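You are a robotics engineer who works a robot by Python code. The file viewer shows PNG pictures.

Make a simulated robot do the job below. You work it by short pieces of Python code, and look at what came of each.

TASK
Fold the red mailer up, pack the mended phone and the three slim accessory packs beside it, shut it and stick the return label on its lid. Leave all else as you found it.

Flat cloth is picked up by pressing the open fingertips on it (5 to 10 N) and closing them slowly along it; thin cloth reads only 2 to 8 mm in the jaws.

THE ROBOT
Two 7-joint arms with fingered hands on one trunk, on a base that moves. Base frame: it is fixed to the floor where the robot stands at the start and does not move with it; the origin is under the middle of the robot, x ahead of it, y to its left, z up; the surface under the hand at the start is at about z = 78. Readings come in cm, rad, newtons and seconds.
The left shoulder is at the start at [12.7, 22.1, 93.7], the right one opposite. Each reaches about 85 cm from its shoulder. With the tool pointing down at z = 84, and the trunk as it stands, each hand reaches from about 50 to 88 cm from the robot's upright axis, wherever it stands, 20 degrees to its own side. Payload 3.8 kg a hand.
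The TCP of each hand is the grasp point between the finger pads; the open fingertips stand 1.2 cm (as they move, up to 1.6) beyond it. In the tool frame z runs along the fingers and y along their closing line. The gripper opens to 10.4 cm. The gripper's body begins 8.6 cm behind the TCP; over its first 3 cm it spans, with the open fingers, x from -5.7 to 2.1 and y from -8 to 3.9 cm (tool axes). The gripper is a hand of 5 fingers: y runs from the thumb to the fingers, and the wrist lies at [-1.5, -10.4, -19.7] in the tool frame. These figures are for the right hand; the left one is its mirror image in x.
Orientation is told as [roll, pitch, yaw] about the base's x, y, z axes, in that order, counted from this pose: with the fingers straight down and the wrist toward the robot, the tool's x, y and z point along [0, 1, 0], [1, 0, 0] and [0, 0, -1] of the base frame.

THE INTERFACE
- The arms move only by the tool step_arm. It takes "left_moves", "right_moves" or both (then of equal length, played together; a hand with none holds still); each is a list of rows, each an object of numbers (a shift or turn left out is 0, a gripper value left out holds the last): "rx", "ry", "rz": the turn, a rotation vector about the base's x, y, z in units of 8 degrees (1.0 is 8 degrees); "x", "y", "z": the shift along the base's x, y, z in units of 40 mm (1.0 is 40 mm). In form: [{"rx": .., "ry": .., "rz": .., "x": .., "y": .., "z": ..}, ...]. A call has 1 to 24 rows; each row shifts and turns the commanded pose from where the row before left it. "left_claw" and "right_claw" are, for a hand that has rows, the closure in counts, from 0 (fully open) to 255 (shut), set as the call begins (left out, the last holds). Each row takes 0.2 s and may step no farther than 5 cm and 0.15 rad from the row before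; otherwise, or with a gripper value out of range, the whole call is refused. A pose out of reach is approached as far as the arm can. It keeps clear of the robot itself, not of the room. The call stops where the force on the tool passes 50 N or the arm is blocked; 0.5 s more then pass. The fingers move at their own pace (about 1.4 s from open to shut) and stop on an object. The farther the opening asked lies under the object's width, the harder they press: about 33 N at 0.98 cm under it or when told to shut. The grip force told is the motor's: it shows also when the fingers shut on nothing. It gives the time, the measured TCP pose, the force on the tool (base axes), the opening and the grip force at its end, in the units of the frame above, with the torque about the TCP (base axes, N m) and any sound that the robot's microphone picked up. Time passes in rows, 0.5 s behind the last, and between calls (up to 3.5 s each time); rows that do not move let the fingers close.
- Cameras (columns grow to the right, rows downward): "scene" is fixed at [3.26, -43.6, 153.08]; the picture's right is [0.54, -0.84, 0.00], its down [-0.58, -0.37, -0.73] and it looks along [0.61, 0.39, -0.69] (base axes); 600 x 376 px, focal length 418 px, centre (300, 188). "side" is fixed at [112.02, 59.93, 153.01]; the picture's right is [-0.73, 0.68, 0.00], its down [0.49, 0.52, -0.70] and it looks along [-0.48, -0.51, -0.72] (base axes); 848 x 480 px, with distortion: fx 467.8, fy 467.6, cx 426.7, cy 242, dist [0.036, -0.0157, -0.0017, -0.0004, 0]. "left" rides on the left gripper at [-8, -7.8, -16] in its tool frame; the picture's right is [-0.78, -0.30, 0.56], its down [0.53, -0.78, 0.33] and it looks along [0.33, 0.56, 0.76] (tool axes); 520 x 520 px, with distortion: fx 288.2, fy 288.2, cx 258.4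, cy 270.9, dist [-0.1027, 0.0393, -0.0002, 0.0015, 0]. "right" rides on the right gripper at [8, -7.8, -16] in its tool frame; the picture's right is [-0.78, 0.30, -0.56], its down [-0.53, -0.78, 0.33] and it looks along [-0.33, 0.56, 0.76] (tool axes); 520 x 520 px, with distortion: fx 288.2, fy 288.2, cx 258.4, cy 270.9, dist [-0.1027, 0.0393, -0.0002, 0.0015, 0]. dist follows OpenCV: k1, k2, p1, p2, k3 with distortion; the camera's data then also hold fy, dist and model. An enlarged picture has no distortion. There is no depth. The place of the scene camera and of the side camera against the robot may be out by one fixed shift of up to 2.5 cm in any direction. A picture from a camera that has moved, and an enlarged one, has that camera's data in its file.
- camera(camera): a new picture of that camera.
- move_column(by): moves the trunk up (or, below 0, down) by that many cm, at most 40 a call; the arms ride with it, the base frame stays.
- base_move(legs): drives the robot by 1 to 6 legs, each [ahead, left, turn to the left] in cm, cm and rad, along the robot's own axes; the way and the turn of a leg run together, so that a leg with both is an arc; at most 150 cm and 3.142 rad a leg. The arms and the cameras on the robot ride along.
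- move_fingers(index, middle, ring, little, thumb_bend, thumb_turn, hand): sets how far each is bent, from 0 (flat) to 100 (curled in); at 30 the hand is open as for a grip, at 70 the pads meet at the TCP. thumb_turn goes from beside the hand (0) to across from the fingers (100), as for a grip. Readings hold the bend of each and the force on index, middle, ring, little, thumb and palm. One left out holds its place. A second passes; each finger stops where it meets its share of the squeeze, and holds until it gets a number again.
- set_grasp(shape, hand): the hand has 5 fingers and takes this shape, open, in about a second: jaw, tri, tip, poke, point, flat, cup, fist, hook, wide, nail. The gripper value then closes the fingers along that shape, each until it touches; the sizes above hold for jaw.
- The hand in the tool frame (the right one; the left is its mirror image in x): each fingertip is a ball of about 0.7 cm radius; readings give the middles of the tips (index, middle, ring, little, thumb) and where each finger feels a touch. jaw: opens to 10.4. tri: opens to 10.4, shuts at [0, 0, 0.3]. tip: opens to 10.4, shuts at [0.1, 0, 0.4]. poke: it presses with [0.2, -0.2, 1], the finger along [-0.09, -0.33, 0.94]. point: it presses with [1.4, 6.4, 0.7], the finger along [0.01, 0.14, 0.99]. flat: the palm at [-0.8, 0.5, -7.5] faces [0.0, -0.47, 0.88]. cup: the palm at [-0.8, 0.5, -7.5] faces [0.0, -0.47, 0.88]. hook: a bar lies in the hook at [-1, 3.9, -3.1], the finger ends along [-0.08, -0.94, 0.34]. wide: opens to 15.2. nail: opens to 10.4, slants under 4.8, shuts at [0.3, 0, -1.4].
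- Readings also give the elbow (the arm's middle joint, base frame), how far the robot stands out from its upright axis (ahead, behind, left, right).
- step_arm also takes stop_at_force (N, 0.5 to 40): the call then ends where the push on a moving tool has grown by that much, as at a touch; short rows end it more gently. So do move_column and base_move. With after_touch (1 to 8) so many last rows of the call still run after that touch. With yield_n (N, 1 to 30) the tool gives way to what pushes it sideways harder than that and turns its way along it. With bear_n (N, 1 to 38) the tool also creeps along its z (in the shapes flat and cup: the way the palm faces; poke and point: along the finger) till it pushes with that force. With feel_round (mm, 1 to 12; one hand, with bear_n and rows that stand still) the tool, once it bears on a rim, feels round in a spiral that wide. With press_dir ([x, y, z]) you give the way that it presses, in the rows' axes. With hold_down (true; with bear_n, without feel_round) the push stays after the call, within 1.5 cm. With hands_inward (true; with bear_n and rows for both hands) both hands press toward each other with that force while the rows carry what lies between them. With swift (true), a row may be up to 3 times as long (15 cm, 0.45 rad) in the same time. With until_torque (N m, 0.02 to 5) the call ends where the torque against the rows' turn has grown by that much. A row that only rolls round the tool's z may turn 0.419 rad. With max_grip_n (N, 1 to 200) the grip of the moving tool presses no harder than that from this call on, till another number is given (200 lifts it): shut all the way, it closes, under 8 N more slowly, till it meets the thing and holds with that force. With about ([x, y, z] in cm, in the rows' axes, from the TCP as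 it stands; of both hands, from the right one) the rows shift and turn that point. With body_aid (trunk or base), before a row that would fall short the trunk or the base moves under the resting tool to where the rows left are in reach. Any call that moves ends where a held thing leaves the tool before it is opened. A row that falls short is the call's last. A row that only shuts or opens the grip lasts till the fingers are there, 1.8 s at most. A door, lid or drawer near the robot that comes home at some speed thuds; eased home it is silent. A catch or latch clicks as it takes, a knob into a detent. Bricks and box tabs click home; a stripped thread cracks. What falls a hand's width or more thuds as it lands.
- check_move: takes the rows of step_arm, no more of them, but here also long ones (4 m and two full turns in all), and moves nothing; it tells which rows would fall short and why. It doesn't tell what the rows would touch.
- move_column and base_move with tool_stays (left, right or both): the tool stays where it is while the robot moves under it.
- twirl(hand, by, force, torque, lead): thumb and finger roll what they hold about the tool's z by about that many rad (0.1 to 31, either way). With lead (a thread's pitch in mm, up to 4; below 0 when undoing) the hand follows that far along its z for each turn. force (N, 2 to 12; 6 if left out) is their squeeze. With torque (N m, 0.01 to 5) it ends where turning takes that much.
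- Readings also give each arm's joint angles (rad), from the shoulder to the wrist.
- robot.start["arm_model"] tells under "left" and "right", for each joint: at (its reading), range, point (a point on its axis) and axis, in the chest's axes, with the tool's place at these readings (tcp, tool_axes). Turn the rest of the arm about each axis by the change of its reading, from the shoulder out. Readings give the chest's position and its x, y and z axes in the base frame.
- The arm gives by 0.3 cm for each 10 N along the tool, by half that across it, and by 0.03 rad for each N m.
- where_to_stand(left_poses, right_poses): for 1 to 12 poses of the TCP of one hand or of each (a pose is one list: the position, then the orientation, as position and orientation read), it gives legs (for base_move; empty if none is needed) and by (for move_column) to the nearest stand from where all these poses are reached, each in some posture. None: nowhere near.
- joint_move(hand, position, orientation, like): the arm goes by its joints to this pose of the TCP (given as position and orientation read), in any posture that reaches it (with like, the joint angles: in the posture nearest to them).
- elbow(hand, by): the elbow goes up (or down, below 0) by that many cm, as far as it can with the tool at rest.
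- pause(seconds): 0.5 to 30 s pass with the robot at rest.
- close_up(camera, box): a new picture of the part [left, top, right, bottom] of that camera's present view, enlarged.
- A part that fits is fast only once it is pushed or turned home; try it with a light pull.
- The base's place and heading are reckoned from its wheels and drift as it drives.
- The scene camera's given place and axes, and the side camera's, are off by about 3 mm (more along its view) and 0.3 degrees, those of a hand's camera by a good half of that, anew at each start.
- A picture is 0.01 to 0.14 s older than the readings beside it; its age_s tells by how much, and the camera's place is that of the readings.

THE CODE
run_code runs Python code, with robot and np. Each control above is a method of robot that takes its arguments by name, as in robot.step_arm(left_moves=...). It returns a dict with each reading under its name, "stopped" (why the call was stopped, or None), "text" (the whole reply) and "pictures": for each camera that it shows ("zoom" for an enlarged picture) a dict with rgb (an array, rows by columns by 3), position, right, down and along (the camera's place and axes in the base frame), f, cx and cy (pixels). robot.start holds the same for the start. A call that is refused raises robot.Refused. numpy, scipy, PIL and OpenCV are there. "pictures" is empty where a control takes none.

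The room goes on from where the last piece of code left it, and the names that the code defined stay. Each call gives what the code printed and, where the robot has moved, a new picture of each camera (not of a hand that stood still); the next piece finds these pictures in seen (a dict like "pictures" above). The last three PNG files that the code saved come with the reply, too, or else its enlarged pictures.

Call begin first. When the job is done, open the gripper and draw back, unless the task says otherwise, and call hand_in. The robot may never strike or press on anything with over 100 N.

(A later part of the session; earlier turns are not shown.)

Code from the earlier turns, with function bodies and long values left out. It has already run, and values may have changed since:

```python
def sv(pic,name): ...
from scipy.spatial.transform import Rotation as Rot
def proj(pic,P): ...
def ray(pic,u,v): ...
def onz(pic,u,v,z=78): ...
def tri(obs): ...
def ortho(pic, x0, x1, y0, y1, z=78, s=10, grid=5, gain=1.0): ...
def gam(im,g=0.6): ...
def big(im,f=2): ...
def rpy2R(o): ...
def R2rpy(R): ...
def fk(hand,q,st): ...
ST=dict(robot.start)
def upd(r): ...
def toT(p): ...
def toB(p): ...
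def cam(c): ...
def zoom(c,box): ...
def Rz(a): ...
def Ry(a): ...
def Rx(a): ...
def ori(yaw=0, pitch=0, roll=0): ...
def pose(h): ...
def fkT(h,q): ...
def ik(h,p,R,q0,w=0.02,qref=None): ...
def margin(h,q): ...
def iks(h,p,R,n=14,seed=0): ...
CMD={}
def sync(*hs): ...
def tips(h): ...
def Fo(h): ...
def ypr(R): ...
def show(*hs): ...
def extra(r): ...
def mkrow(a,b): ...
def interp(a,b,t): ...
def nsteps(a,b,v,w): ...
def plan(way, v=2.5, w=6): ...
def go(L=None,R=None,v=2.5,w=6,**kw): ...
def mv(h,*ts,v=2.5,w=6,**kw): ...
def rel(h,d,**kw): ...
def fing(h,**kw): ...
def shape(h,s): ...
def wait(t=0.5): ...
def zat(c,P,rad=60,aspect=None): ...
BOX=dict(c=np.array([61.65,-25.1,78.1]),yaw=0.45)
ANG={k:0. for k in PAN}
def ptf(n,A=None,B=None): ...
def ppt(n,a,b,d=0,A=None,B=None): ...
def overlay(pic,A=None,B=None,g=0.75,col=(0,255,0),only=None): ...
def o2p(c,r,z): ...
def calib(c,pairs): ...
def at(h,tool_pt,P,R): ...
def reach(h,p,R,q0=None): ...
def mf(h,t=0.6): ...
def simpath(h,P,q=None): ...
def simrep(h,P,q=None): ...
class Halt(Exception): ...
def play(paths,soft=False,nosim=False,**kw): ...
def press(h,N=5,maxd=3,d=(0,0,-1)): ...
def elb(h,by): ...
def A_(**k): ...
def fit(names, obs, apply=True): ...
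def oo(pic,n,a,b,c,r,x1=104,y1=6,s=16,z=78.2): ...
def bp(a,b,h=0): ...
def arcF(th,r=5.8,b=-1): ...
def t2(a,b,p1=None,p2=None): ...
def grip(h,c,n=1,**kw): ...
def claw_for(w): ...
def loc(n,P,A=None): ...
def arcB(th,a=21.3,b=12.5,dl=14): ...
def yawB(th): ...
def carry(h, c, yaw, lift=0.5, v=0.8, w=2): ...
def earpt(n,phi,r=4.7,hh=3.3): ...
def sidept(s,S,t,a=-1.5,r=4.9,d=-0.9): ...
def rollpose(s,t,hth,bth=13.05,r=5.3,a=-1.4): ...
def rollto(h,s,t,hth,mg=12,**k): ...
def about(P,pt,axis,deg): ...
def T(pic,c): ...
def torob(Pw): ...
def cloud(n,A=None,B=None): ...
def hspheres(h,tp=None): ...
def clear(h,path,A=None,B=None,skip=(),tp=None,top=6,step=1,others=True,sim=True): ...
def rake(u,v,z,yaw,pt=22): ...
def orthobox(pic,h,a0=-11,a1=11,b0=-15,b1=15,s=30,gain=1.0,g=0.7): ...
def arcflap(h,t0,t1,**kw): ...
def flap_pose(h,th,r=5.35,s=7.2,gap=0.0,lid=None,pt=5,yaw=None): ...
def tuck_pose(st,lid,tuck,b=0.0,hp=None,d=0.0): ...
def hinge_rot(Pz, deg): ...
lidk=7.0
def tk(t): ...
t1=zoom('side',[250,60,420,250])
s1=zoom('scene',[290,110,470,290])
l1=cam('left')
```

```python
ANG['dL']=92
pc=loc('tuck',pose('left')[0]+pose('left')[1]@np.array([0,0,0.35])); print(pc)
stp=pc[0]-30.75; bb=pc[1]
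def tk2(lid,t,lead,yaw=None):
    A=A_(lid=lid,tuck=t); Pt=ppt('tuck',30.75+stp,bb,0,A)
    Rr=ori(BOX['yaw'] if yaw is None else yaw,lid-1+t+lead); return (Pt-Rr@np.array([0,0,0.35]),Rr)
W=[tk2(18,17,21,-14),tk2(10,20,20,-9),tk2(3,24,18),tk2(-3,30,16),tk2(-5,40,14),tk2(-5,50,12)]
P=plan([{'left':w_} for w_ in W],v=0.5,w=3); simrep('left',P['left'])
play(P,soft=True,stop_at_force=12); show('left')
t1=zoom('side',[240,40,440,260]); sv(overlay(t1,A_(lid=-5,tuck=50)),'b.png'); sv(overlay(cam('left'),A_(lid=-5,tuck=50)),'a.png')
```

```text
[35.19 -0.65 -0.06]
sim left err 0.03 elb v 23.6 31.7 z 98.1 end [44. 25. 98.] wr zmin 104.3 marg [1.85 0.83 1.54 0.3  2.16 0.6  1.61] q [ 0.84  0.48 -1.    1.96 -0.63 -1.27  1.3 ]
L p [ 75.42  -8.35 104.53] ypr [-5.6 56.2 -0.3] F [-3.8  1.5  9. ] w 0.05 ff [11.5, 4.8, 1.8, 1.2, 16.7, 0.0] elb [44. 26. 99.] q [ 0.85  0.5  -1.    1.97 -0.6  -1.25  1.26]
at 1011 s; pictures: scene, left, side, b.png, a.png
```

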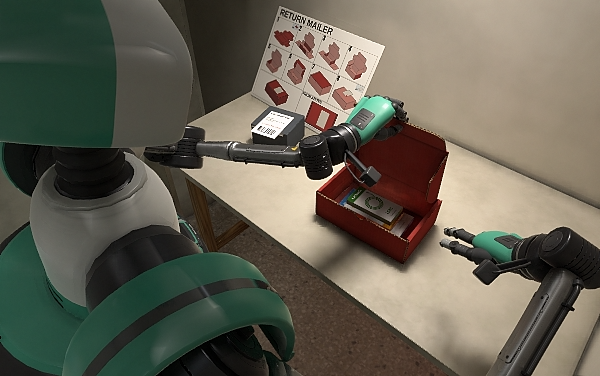

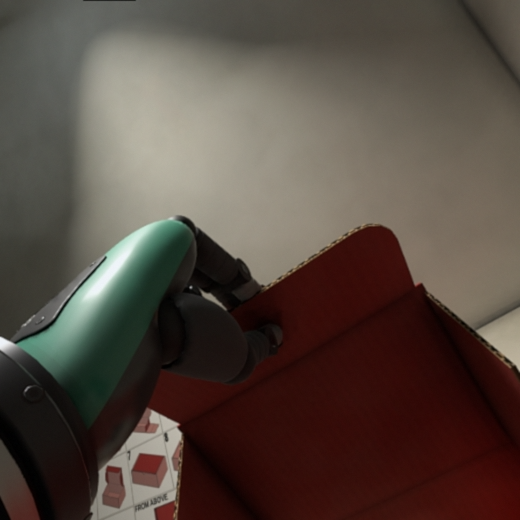

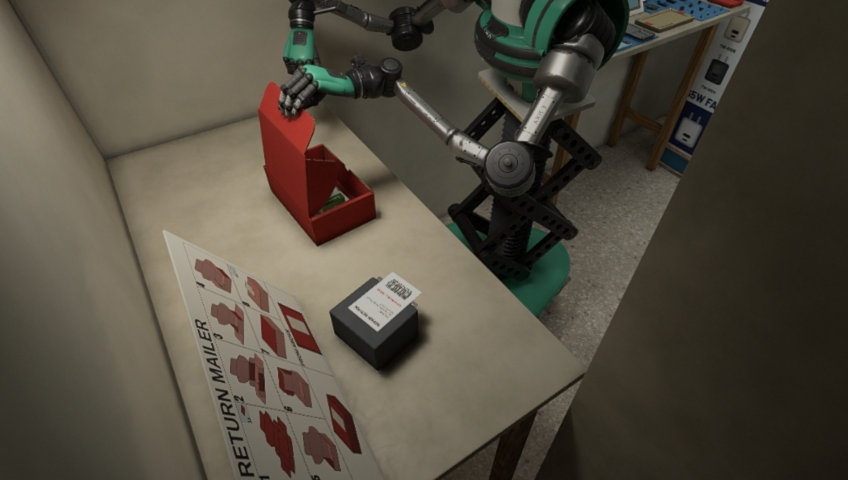

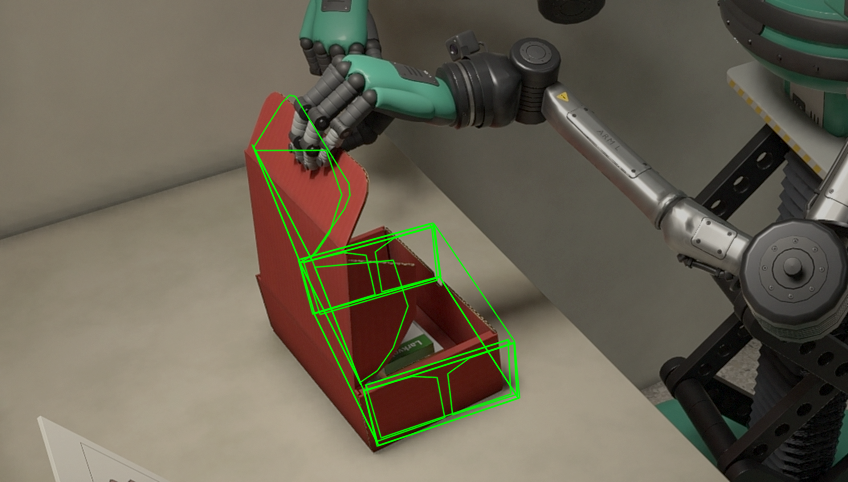

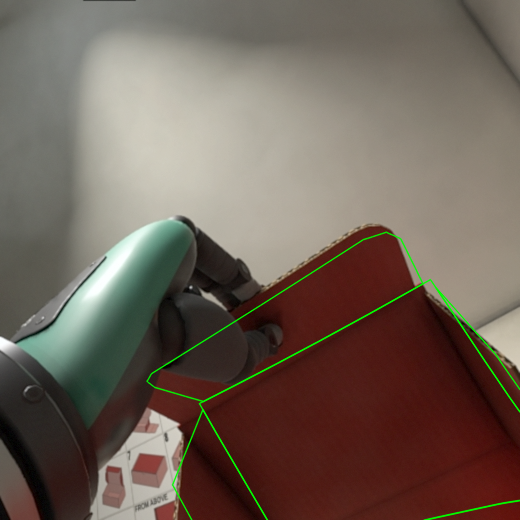

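```python
t1=zoom('side',[240,60,410,250]); s1=zoom('scene',[300,100,480,280]); l1=cam('left')
sv(gam(t1['rgb'],0.7),'a.png'); sv(gam(s1['rgb'],0.6),'b.png'); sv(gam(l1['rgb'],0.6),'c.png')
print(mf('left'), toT(np.array(ST['left_torque'])), ST['left_touch'], ST['left_fingertips'])
```

```text
[-3.21  1.07  8.93] [ 0.15  0.14 -0.04] [[-0.52, 0.17, 0.3], [0.99, -0.07, 0.22], [2.74, -0.14, -0.15], [4.26, 0.09, -1.37], [0.06, -0.34, 0.43]] [[-0.54, 0.6, 0.43], [0.97, 0.46, 0.25], [2.86, 0.29, -0.08], [4.3, 0.43, -1.25], [0.04, -0.71, 0.21]]
at 1012 s; pictures: scene, side, a.png, b.png, c.png
```

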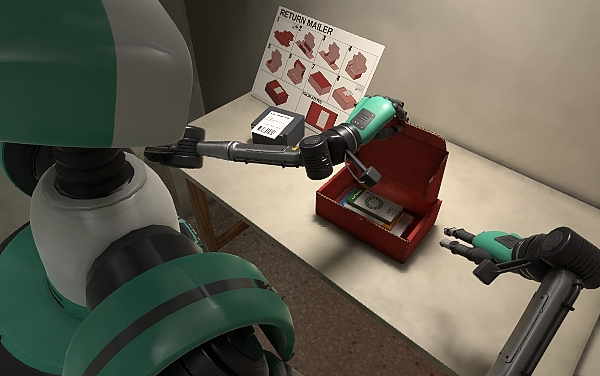

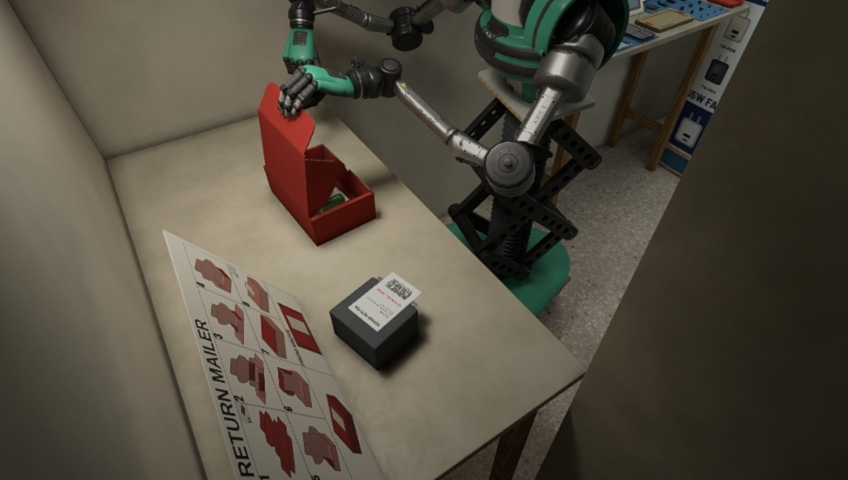

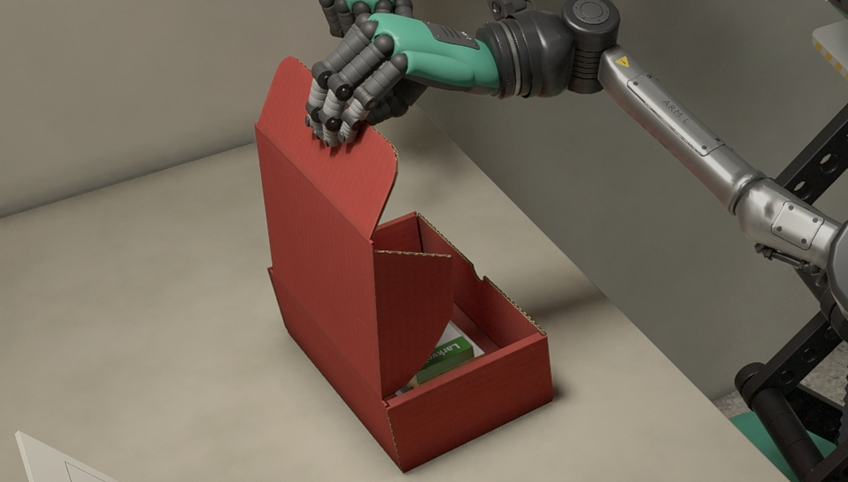

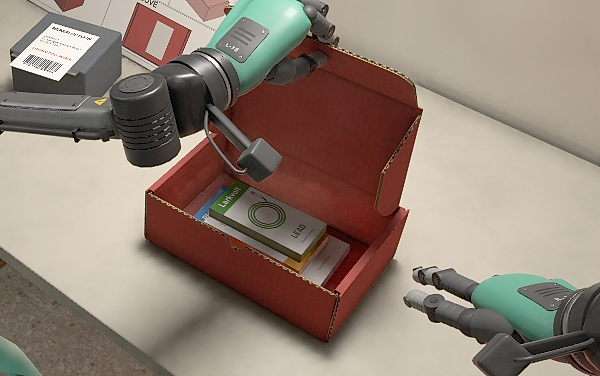

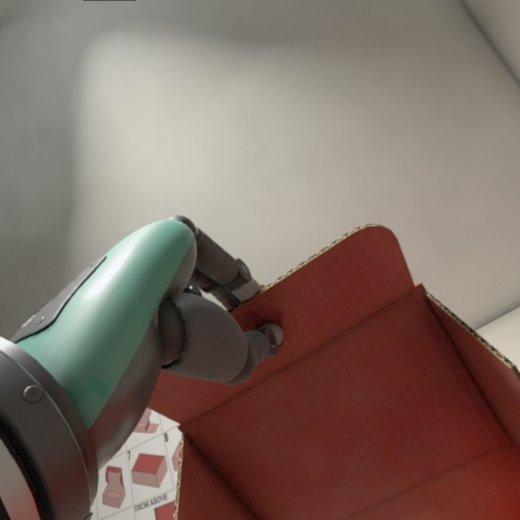

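```python
ANG['lid']=8; ANG['tuck']=25; BOX['yaw']=6
fit(['u','v','yaw','lid','tuck','dL','dR'],[(t1,'SL',7.95,19.8,388,407),(t1,'SL',-7.95,19.8,547,335),(t1,'SL',7.95,12.1,404,472),(t1,'SL',-7.95,12.1,553,400),(t1,'SR',-7.95,-19.8,416,212),(t1,'SR',7.95,-19.8,268,268),
 (t1,'dL',27.7,17.8,451,256),(t1,'lid',30.75,11.05,372,242),(t1,'lid',30.75,-11.05,255,125),(t1,'tuck',37.3,10,395,152),(t1,'tuck',37.3,-10,288,57),
 (s1,'SR',-7.95,-12.1,329,342),(s1,'SR',7.95,-12.1,396,257),(s1,'SR',-7.95,-19.8,339,295),(s1,'dR',27.7,-17.8,383,173),(s1,'dR',22.2,-17.8,377,207),(s1,'lid',30.75,-11.05,422,109),(s1,'SL',-7.95,19.8,146,192),(s1,'SL',-7.95,12.1,145,238),
 (l1,'lid',30.75,-11.05,421,285),(l1,'lid',30.75,11.05,178,424),(l1,'tuck',37.3,-10,385,227)])
sv(overlay(t1),'a.png')
def torques(h='left'):
    F=-mf(h); M=-toT(np.array(ST[h+'_torque'])); p=pose(h)[0]; ax=-(bp(0,1,0)-bp(0,0,0))
    return dict(F=np.round(F,1),M=round(float(M@ax),3),lid=round(float((M+np.cross((p-ppt('lid',15.5,0))/100,F))@ax),3),tuck=round(float((M+np.cross((p-ppt('lid',30.75,0))/100,F))@ax),3))
print(torques()); print([np.round(loc('tuck',t_),2) for t_ in tips('left')])
```

```text
{'u': 72.56, 'v': -8.01, 'yaw': 4.43, 'lid': 10.03, 'tuck': 26.34, 'dL': 91.99, 'dR': 92.27} res [0.17 0.05 0.17 0.2  0.04 0.17 0.03 0.14 0.15 0.6  0.12 0.29 0.33 0.23 0.08 0.09 0.19 0.15 0.09 0.2  0.24 0.4 ]
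{'F': array([ 3. , -1.2, -8.4]), 'M': 0.152, 'lid': 0.039, 'tuck': 0.271}
[array([35.15, -1.19, -0.59]), array([35.09,  0.33, -0.56]), array([35.1 ,  2.26, -0.48]), array([36.06,  3.85, -0.35]), array([34.81, -0.51,  0.64])]
at 1012 s; pictures: scene, side, a.png
```

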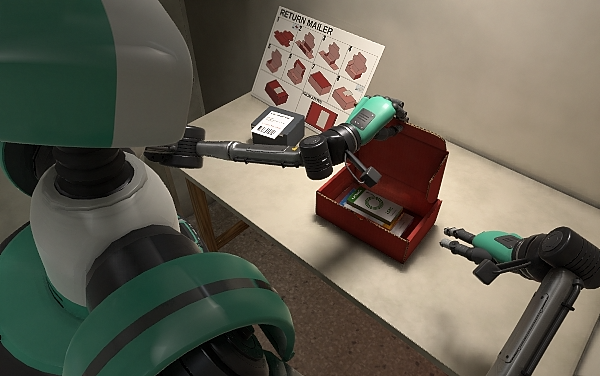

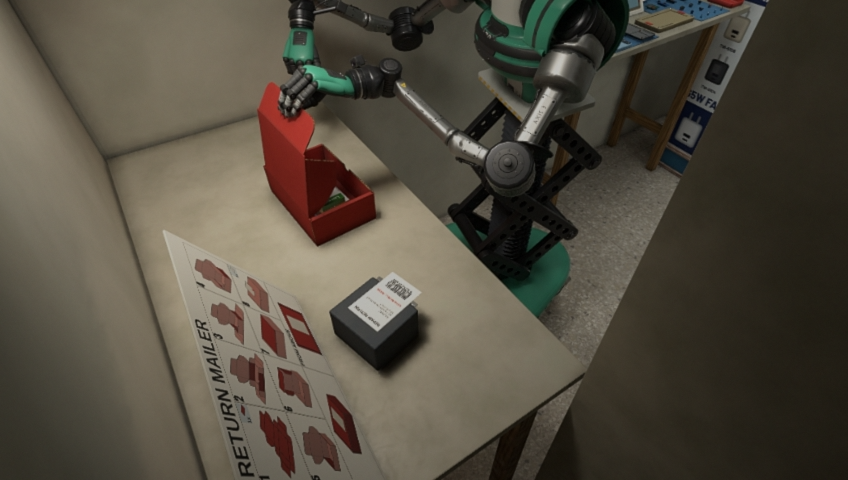

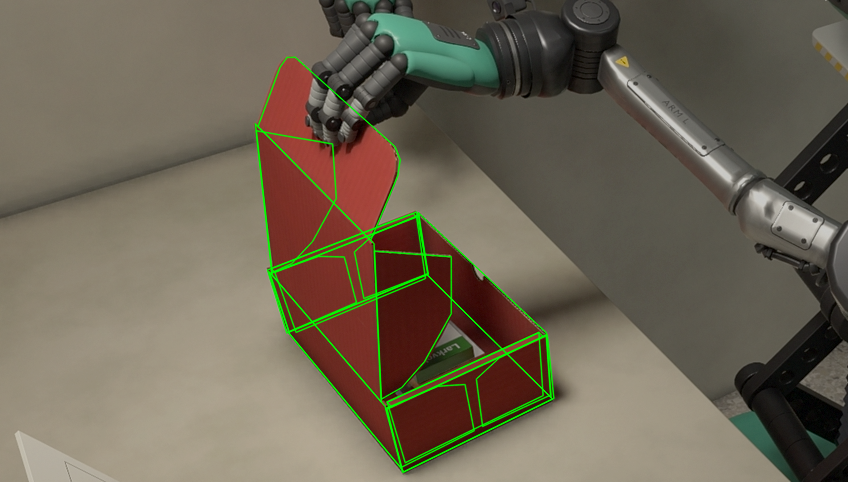

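```python
stp=4.3; bb=-0.6
W=[tk2(12,20,12,0),tk2(15,12,2,3)]
P=plan([{'left':w_} for w_ in W],v=0.4,w=3); simrep('left',P['left']); play(P,soft=True,stop_at_force=10); show('left'); print(mf('left'))
ANG['lid']=15; ANG['tuck']=12
t1=zoom('side',[240,40,440,260]); sv(overlay(t1),'b.png')
```

```text
sim left err 0.0 elb v 18.4 24.7 z 98.2 end [ 47.  18. 100.] wr zmin 107.6 marg [1.98 0.65 1.58 0.56 2.28 0.32 1.75] q [ 0.98  0.25 -0.82  1.85 -0.19 -1.69  0.99]
L p [ 74.76  -8.54 104.69] ypr [ 2.9 28.  -0.3] F [-0.   0.7  5.1] w 0.02 ff [9.0, 3.9, 2.5, 0.5, 14.4, 0.0] elb [ 47.  19. 100.] q [ 0.99  0.28 -0.82  1.87 -0.14 -1.67  0.97]
[-1.14  0.03  4.15]
at 1016 s; pictures: scene, left, side, b.png
```

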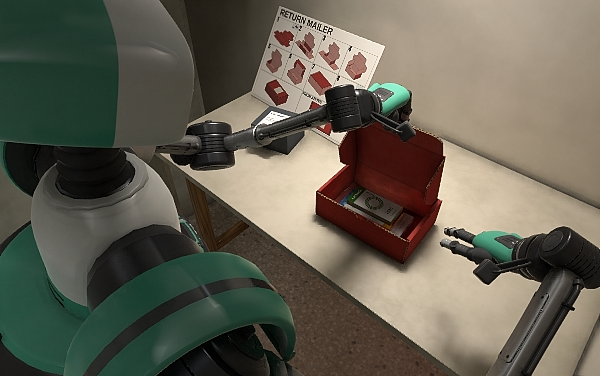

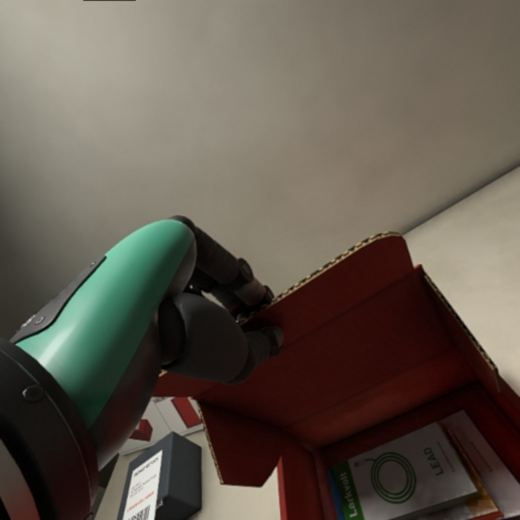

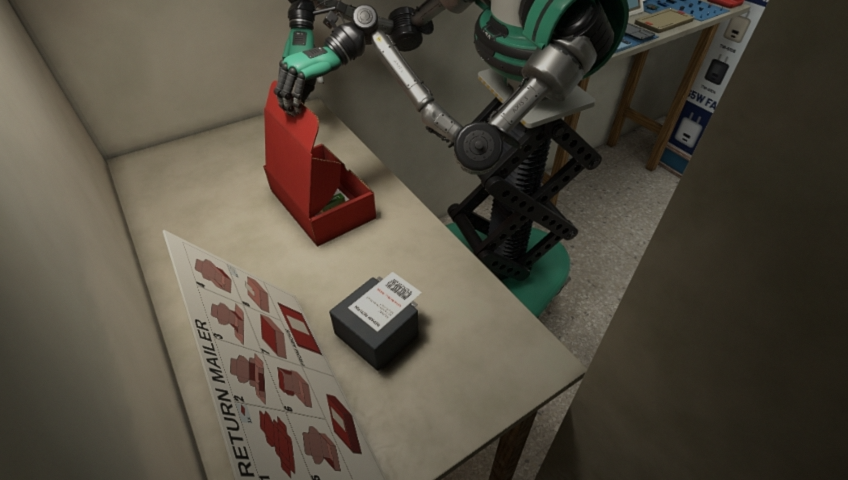

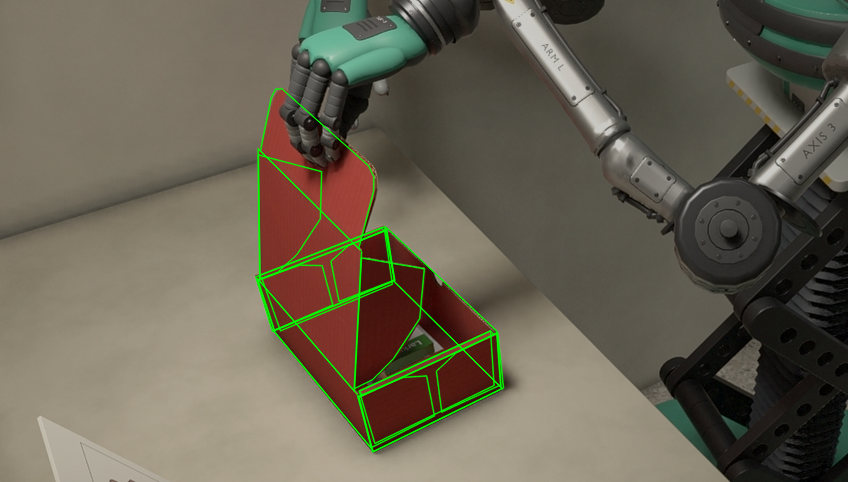

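```python
rel('left',[0,0,0.45],v=0.2); print(mf('left'))
p0,R0_=CMD['left']; c0_=BOX['c'].copy(); y0_=BOX['yaw']
def moved(c,yaw,fr):
    dR=Rz(0)*0 if False else Rot.from_rotvec([0,0,np.radians((yaw-y0_)*fr)]).as_matrix()
    cc=c0_+(np.array([c[0],c[1],78.1])-c0_)*fr
    return (cc+dR@(p0-c0_),dR@R0_)
P=plan([{'left':moved([65.0,-6.5],-19,fr)} for fr in (0.25,0.5,0.75,1)],v=0.5,w=1.5); simrep('left',P['left'])
play(P,soft=True,stop_at_force=8); show('left'); print(mf('left'))
press('left',2,0.8)
BOX['c']=np.array([65.0,-6.5,78.1]); BOX['yaw']=-19
t1=zoom('side',[250,60,420,250]); s1=zoom('scene',[280,110,460,290]); l1=cam('left')
sv(overlay(t1),'a.png'); sv(overlay(s1),'b.png')
```

```text
[-0.04 -0.5   0.26]
sim left err 0.01 elb v 18.9 25.9 z 98.4 end [44. 26. 98.] wr zmin 117.5 marg [1.98 0.67 1.74 0.26 2.7  0.32 2.02] q [ 0.83  0.49 -0.72  2.25  0.12 -1.53  0.82]
L p [ 66.89  -7.83 104.77] ypr [-20.3  28.3  -0.1] F [ 0.8 -0.3 -0.1] w 0.0 ff [8.1, 3.3, 0.6, 0.1, 12.2, 0.1] elb [44. 26. 98.] q [ 0.82  0.51 -0.73  2.25  0.15 -1.49  0.8 ]
[ 0.42 -0.89 -0.15]
press left 1.7 first touch [ 66.77  -7.74 104.48] now [ 66.77  -7.74 104.47]
at 1023 s; pictures: scene, left, side, a.png, b.png
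```

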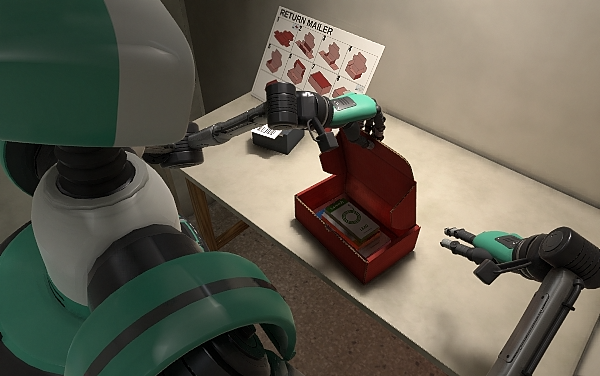

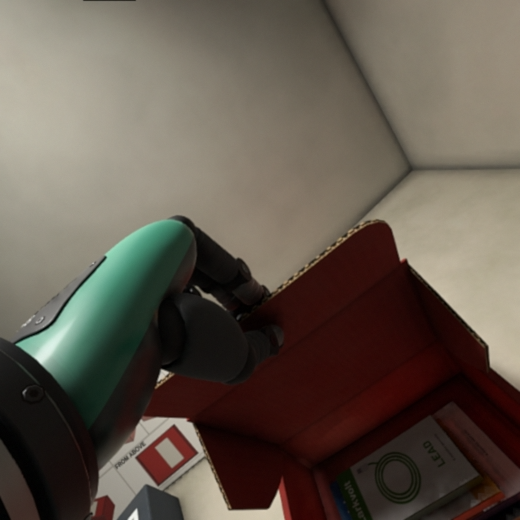

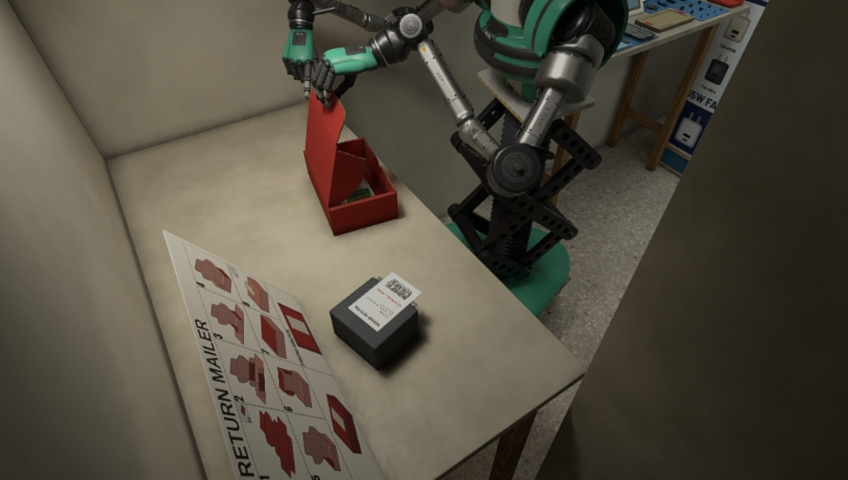

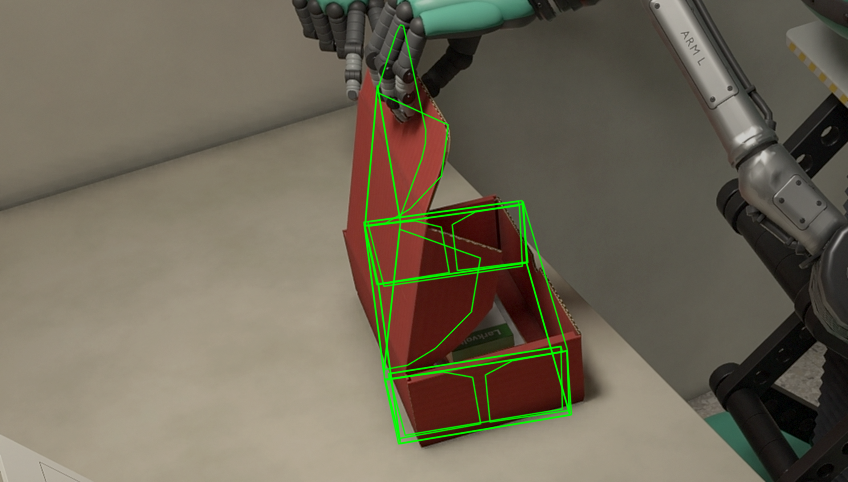

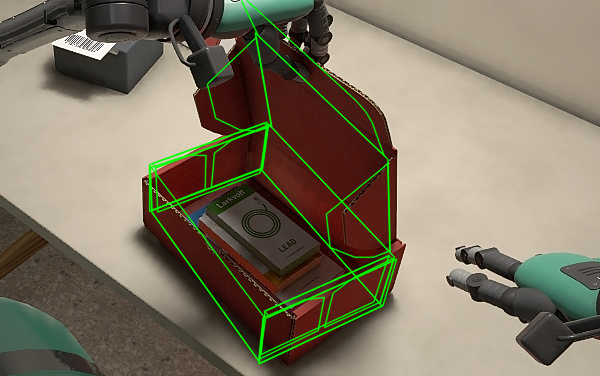

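```python
BOX['yaw']=-9
fit(['u','v','yaw','lid','tuck','dL','dR'],[(t1,'SL',7.95,19.8,409,381),(t1,'SL',-7.95,19.8,580,336),(t1,'SL',7.95,12.1,422,446),(t1,'SL',-7.95,12.1,584,400),(t1,'SR',-7.95,-19.8,496,196),(t1,'SR',7.95,-19.8,343,232),
 (t1,'dL',27.7,17.8,501,250),(s1,'SR',-7.95,-12.1,287,364),(s1,'SR',-7.95,-19.8,294,317),(s1,'SR',7.95,-19.8,405,244),(s1,'SL',-7.95,19.8,142,180),(s1,'SL',-7.95,12.1,143,224),(s1,'dL',27.7,17.8,194,94),
 (l1,'lid',30.75,-11.05,406,259),(l1,'lid',30.75,11.05,190,420),(l1,'tuck',37.3,-10,384,222),(l1,'dR',27.7,-17.8,487,345),(l1,'dL',27.7,17.8,230,508)])
sv(overlay(t1),'a.png'); sv(overlay(l1),'b.png')
print([np.round(loc('tuck',t_),2) for t_ in tips('left')])
def Rroll(yaw,roll,pitch=0):
    # roll>0: fingers point to +v (hand leans to the right), about the hand's own forward axis
    return Rot.from_rotvec([0,0,np.radians(yaw)]).as_matrix()@Rot.from_rotvec([np.radians(roll),0,0]).as_matrix()@ori(0,pitch)
tpR=[[0.6,5.9,0.3],[-1.1,5.9,0.4],[-2.8,6,0],[-4.3,5.7,-1.9],[0,-6,0.2]]
def stop_pose(b=-8.7,a=8.8,h=6,yaw=28,roll=58):
    Rr=Rroll(BOX['yaw']+yaw,roll); return (bp(a,b,h)-Rr@np.array(tpR[0]),Rr)
for yw,rl in ((28,58),(35,58),(28,45)):
    sp=stop_pose(yaw=yw,roll=rl); print(yw,rl,[np.round(loc('base',sp[0]+sp[1]@np.array(t_)),1) for t_ in tpR]); reach('right',*sp)
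    clear('right',[sp],sim=False,tp=tpR)
```

```text
{'u': 65.1, 'v': -6.84, 'yaw': -9.36, 'lid': 17.09, 'tuck': 12.81, 'dL': 90.67, 'dR': 89.49} res [0.16 0.17 0.12 0.19 0.08 0.06 0.31 0.16 0.24 0.05 0.16 0.17 0.09 0.13 0.11 0.21 0.15 0.24]
[array([34.83, -1.26, -0.67]), array([34.83,  0.31, -0.63]), array([34.97,  2.01, -0.66]), array([36.09,  3.61, -1.11]), array([35.03, -0.57,  0.48])]
28 58 [array([ 8.8, -8.7,  6. ]), array([ 9.3, -9.4,  4.5]), array([ 10. , -10.4,   3.3]), array([ 10.9, -12.6,   3. ]), array([ -1.4, -14.8,   5. ])]
right err 0.0 q [ 0.65  0.18 -0.14  1.09  1.37 -1.37 -0.27] marg 0.58 elb [ 30.35 -33.55  93.9 ] wr [ 62.7  -39.51  92.22]
clear right [('idx-B', 0.1, 0), ('mid-B', 0.6, 0), ('idx-lid', 1.1, 0), ('ring-B', 1.3, 0), ('ring-SR', 1.9, 0), ('mid-IR', 1.9, 0)]
35 58 [array([ 8.8, -8.7,  6. ]), array([ 9.3, -9.3,  4.5]), array([ 10.2, -10.2,   3.3]), array([ 11.4, -12.4,   3. ]), array([ -0.6, -16. ,   5. ])]
right err 0.0 q [ 0.79  0.16 -0.16  0.86  1.39 -1.47 -0.4 ] marg 0.53 elb [ 33.6  -33.73  96.56] wr [ 65.53 -40.52  92.22]
clear right [('idx-B', 0.1, 0), ('mid-B', 0.7, 0), ('idx-lid', 1.1, 0), ('ring-B', 1.5, 0), ('mid-IR', 2.0, 0), ('ring-SR', 2.1, 0)]
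28 45 [array([ 8.8, -8.7,  6. ]), array([ 9.4, -9.7,  4.7]), array([ 10.2, -10.9,   3.8]), array([ 11.2, -13.1,   4.1]), array([ -1.3, -15. ,   5.2])]
right err 0.0 q [ 0.62  0.24 -0.24  1.28  1.24 -1.3  -0.19] marg 0.65 elb [ 29.21 -34.95  93.67] wr [ 61.96 -37.33  96.15]
clear right [('idx-B', 0.1, 0), ('mid-B', 0.7, 0), ('idx-lid', 1.1, 0), ('ring-B', 1.6, 0), ('mid-IR', 1.8, 0), ('ring-SR', 1.8, 0)]
at 1023 s; pictures: a.png, b.png
```

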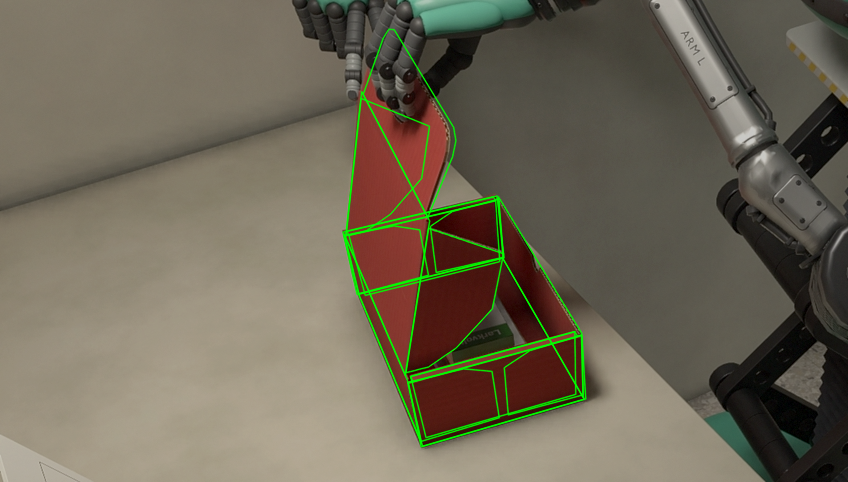

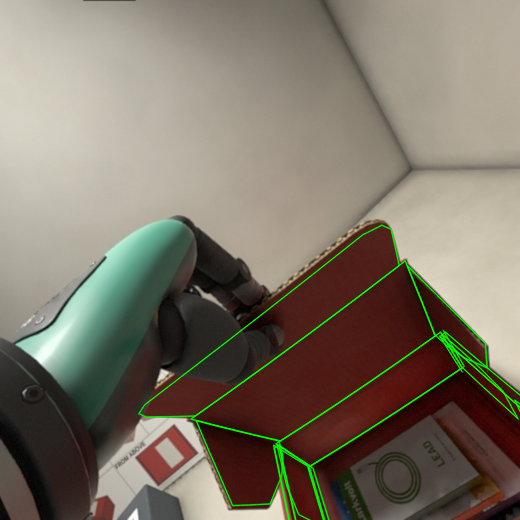

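```python
shape('right','jaw'); wait(0.8); grip('right',0,n=3,max_grip_n=200); sync('right'); print(ST['right_fingertips'])
kws=dict(yaw=38,roll=55)
W=[{'right':stop_pose(b=-20,a=9,h=9,yaw=45,roll=30)},{'right':stop_pose(b=-15,a=10.3,h=5.8,**kws)},{'right':stop_pose(b=-6.2,a=10.0,h=5.8,**kws)},{'right':stop_pose(b=-6.2,a=9.2,h=5.8,**kws)}]
P=plan(W,v=1.2,w=5); simrep('right',P['right']); clear('right',P['right'])
so=simpath('right',P['right']); print('  wrist v min',min(o[2][1] for o in so))
```

```text
[[0.59, 5.8, 0.3], [-1.14, 5.87, 0.39], [-2.85, 6.04, 0.01], [-4.29, 5.76, -1.92], [0.01, -6.02, 0.18]]
sim right err 0.03 elb v -43.8 -32.3 z 97.7 end [ 35. -32.  98.] wr zmin 93.0 marg [1.84 0.5  2.36 0.42 1.5  0.33 2.22] q [ 0.86  0.11 -0.18  0.79  1.33 -1.47 -0.45]
clear right [('idx-B', 0.4, 23), ('mid-B', 1.1, 23), ('thumb-SR', 1.1, 22), ('idx-SR', 1.4, 17), ('idx-lid', 1.5, 23), ('idx-IR', 1.9, 17)]
  wrist v min -47.70000983406618
at 1026 s; pictures: scene, right, side
```

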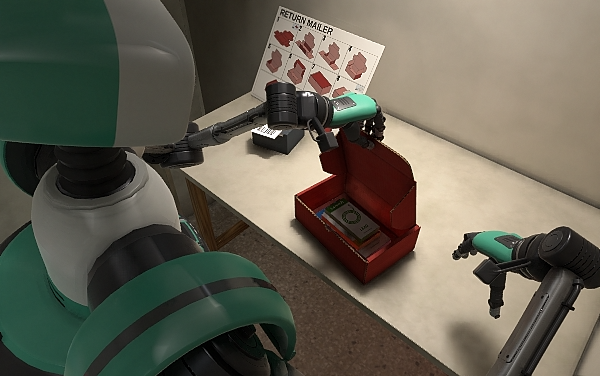

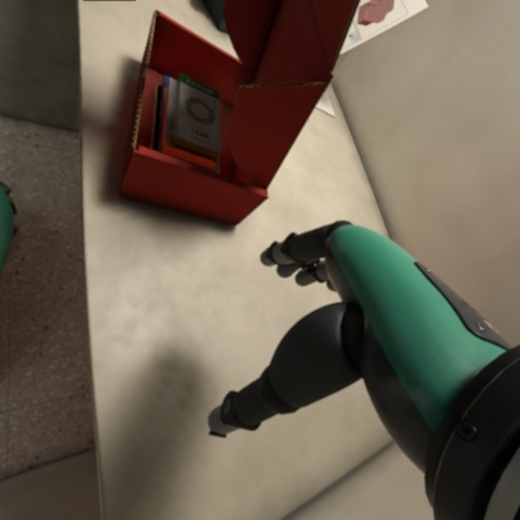

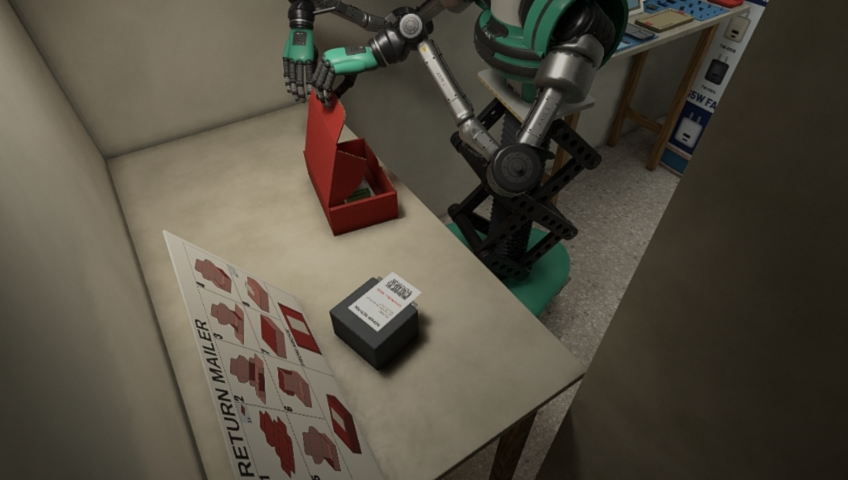

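```python
play(plan(W[:3],v=1.2,w=5)); 
mv('right',stop_pose(b=-6.2,a=8.8,h=5.8,**kws),v=0.3,soft=True,stop_at_force=2); show('right'); print([np.round(loc('base',t_),2) for t_ in tips('right')])
grip('left',claw_for(1.2),n=3,max_grip_n=200); sync('left')
stp=5.0; bb=-3.6
mv('left',tk2(17,12,0),v=0.6,w=2)
grip('left',255,n=4,max_grip_n=20); show('left'); print([np.round(loc('tuck',t_),2) for t_ in tips('left')])
t1=zoom('side',[240,40,440,260]); sv(overlay(t1),'b.png'); sv(overlay(cam('right')),'a.png')
```

```text
R p [ 68.14 -17.88  83.49] ypr [28.6 -0.1 54.9] F [0.3 0.3 0.2] w 9.71 ff [0.0, 0.0, 0.0, 0.0, 0.0, 0.1] elb [ 35. -32.  97.] q [ 0.83  0.11 -0.17  0.85  1.29 -1.48 -0.37]
[array([ 8.92, -6.29,  5.94]), array([ 9.6 , -6.93,  4.48]), array([10.59, -7.79,  3.3 ]), array([11.89, -9.84,  3.22]), array([  0.04, -14.07,   5.05])]
L p [ 65.5  -10.45 105.31] ypr [-9.5 27.7  0.2] F [ 0.1  1.3 -0.2] w 0.0 ff [10.9, 4.7, 0.1, 3.5, 19.0, 0.0] elb [46. 21. 99.] q [ 0.91  0.32 -0.86  2.17 -0.08 -1.75  0.9 ]
[array([35.92, -4.31, -0.41]), array([35.98, -2.25, -0.33]), array([36.46, -0.72, -0.44]), array([37.46,  0.72, -0.16]), array([36.02, -3.48,  0.73])]
at 1040 s; pictures: scene, right, left, side, b.png, a.png
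```

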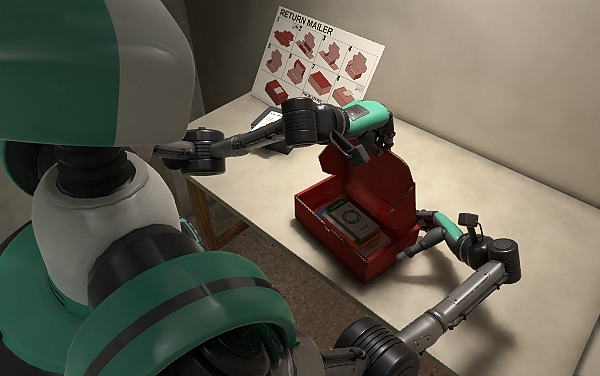

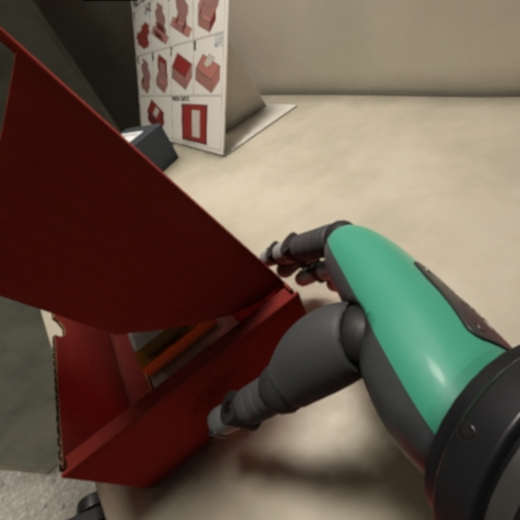

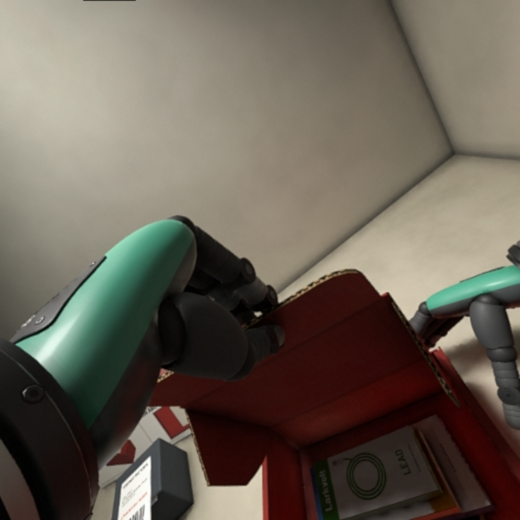

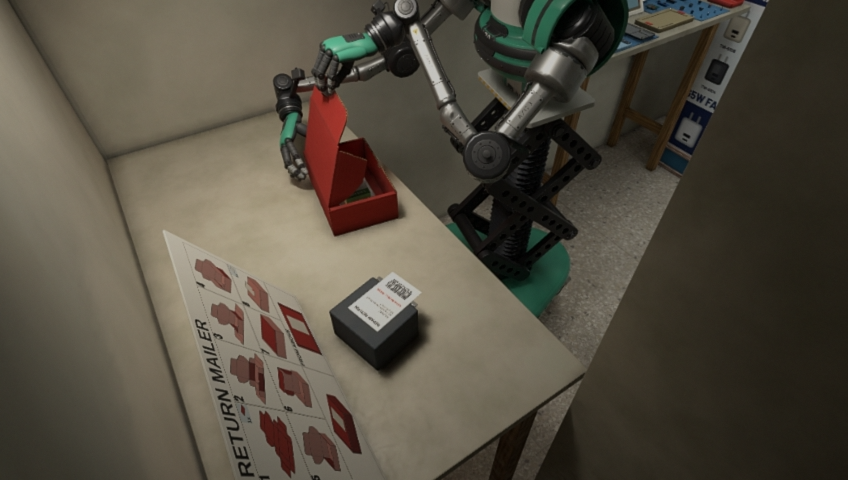

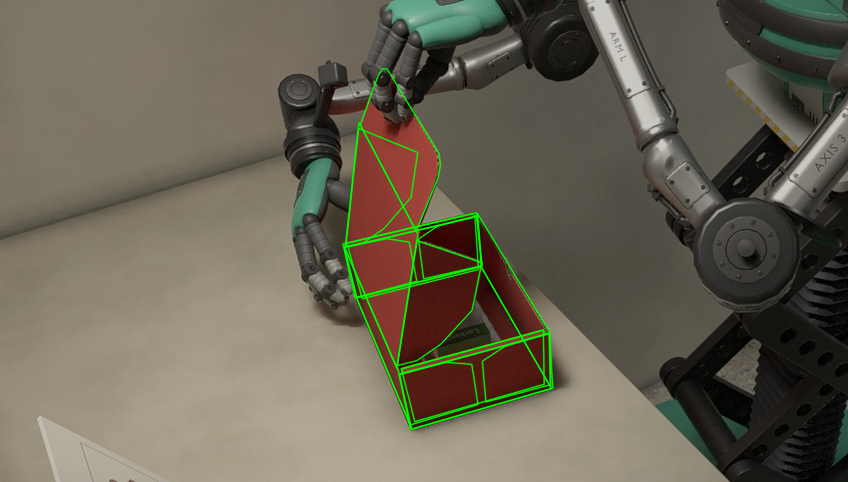

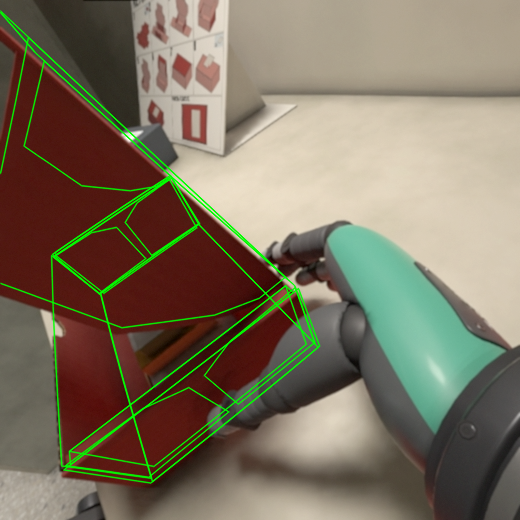

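```python
pc=loc('tuck',pose('left')[0]+pose('left')[1]@np.array([0,0,0.35])); print(pc)
stp=pc[0]-30.75; bb=pc[1]
W=[tk2(12,18,5),tk2(7,26,8),tk2(4,36,8),tk2(3,46,7),tk2(3,56,5)]
P=plan([{'left':w_} for w_ in W],v=0.5,w=3); simrep('left',P['left'])
play(P,soft=True,stop_at_force=14); show('left','right')
t1=zoom('side',[240,40,440,260]); sv(overlay(t1,A_(lid=3,tuck=56)),'b.png'); sv(overlay(cam('left'),A_(lid=3,tuck=56)),'a.png')
```

```text
[35.97 -3.49  0.04]
sim left err 0.03 elb v 20.6 26.0 z 96.5 end [42. 26. 96.] wr zmin 103.4 marg [1.91 0.72 1.4  0.34 1.98 0.28 1.64] q [ 0.76  0.5  -1.17  2.13 -0.88 -1.37  1.37]
L p [ 66.92 -10.71 104.34] ypr [-10.5  63.1   1.1] F [-2.7 -0.7  7.3] w 0.0 ff [12.1, 3.9, 0.4, 7.3, 20.4, 0.0] elb [42. 26. 97.] q [ 0.76  0.51 -1.15  2.15 -0.86 -1.34  1.3 ]
R p [ 68.1  -17.76  83.54] ypr [28.5  0.1 54.9] F [2.  0.7 0. ] w 9.65 ff [2.8, 0.1, 0.0, 0.0, 0.0, 0.1] elb [ 35. -32.  97.] q [ 0.83  0.11 -0.17  0.84  1.29 -1.48 -0.38]
at 1046 s; pictures: scene, left, side, b.png, a.png
```

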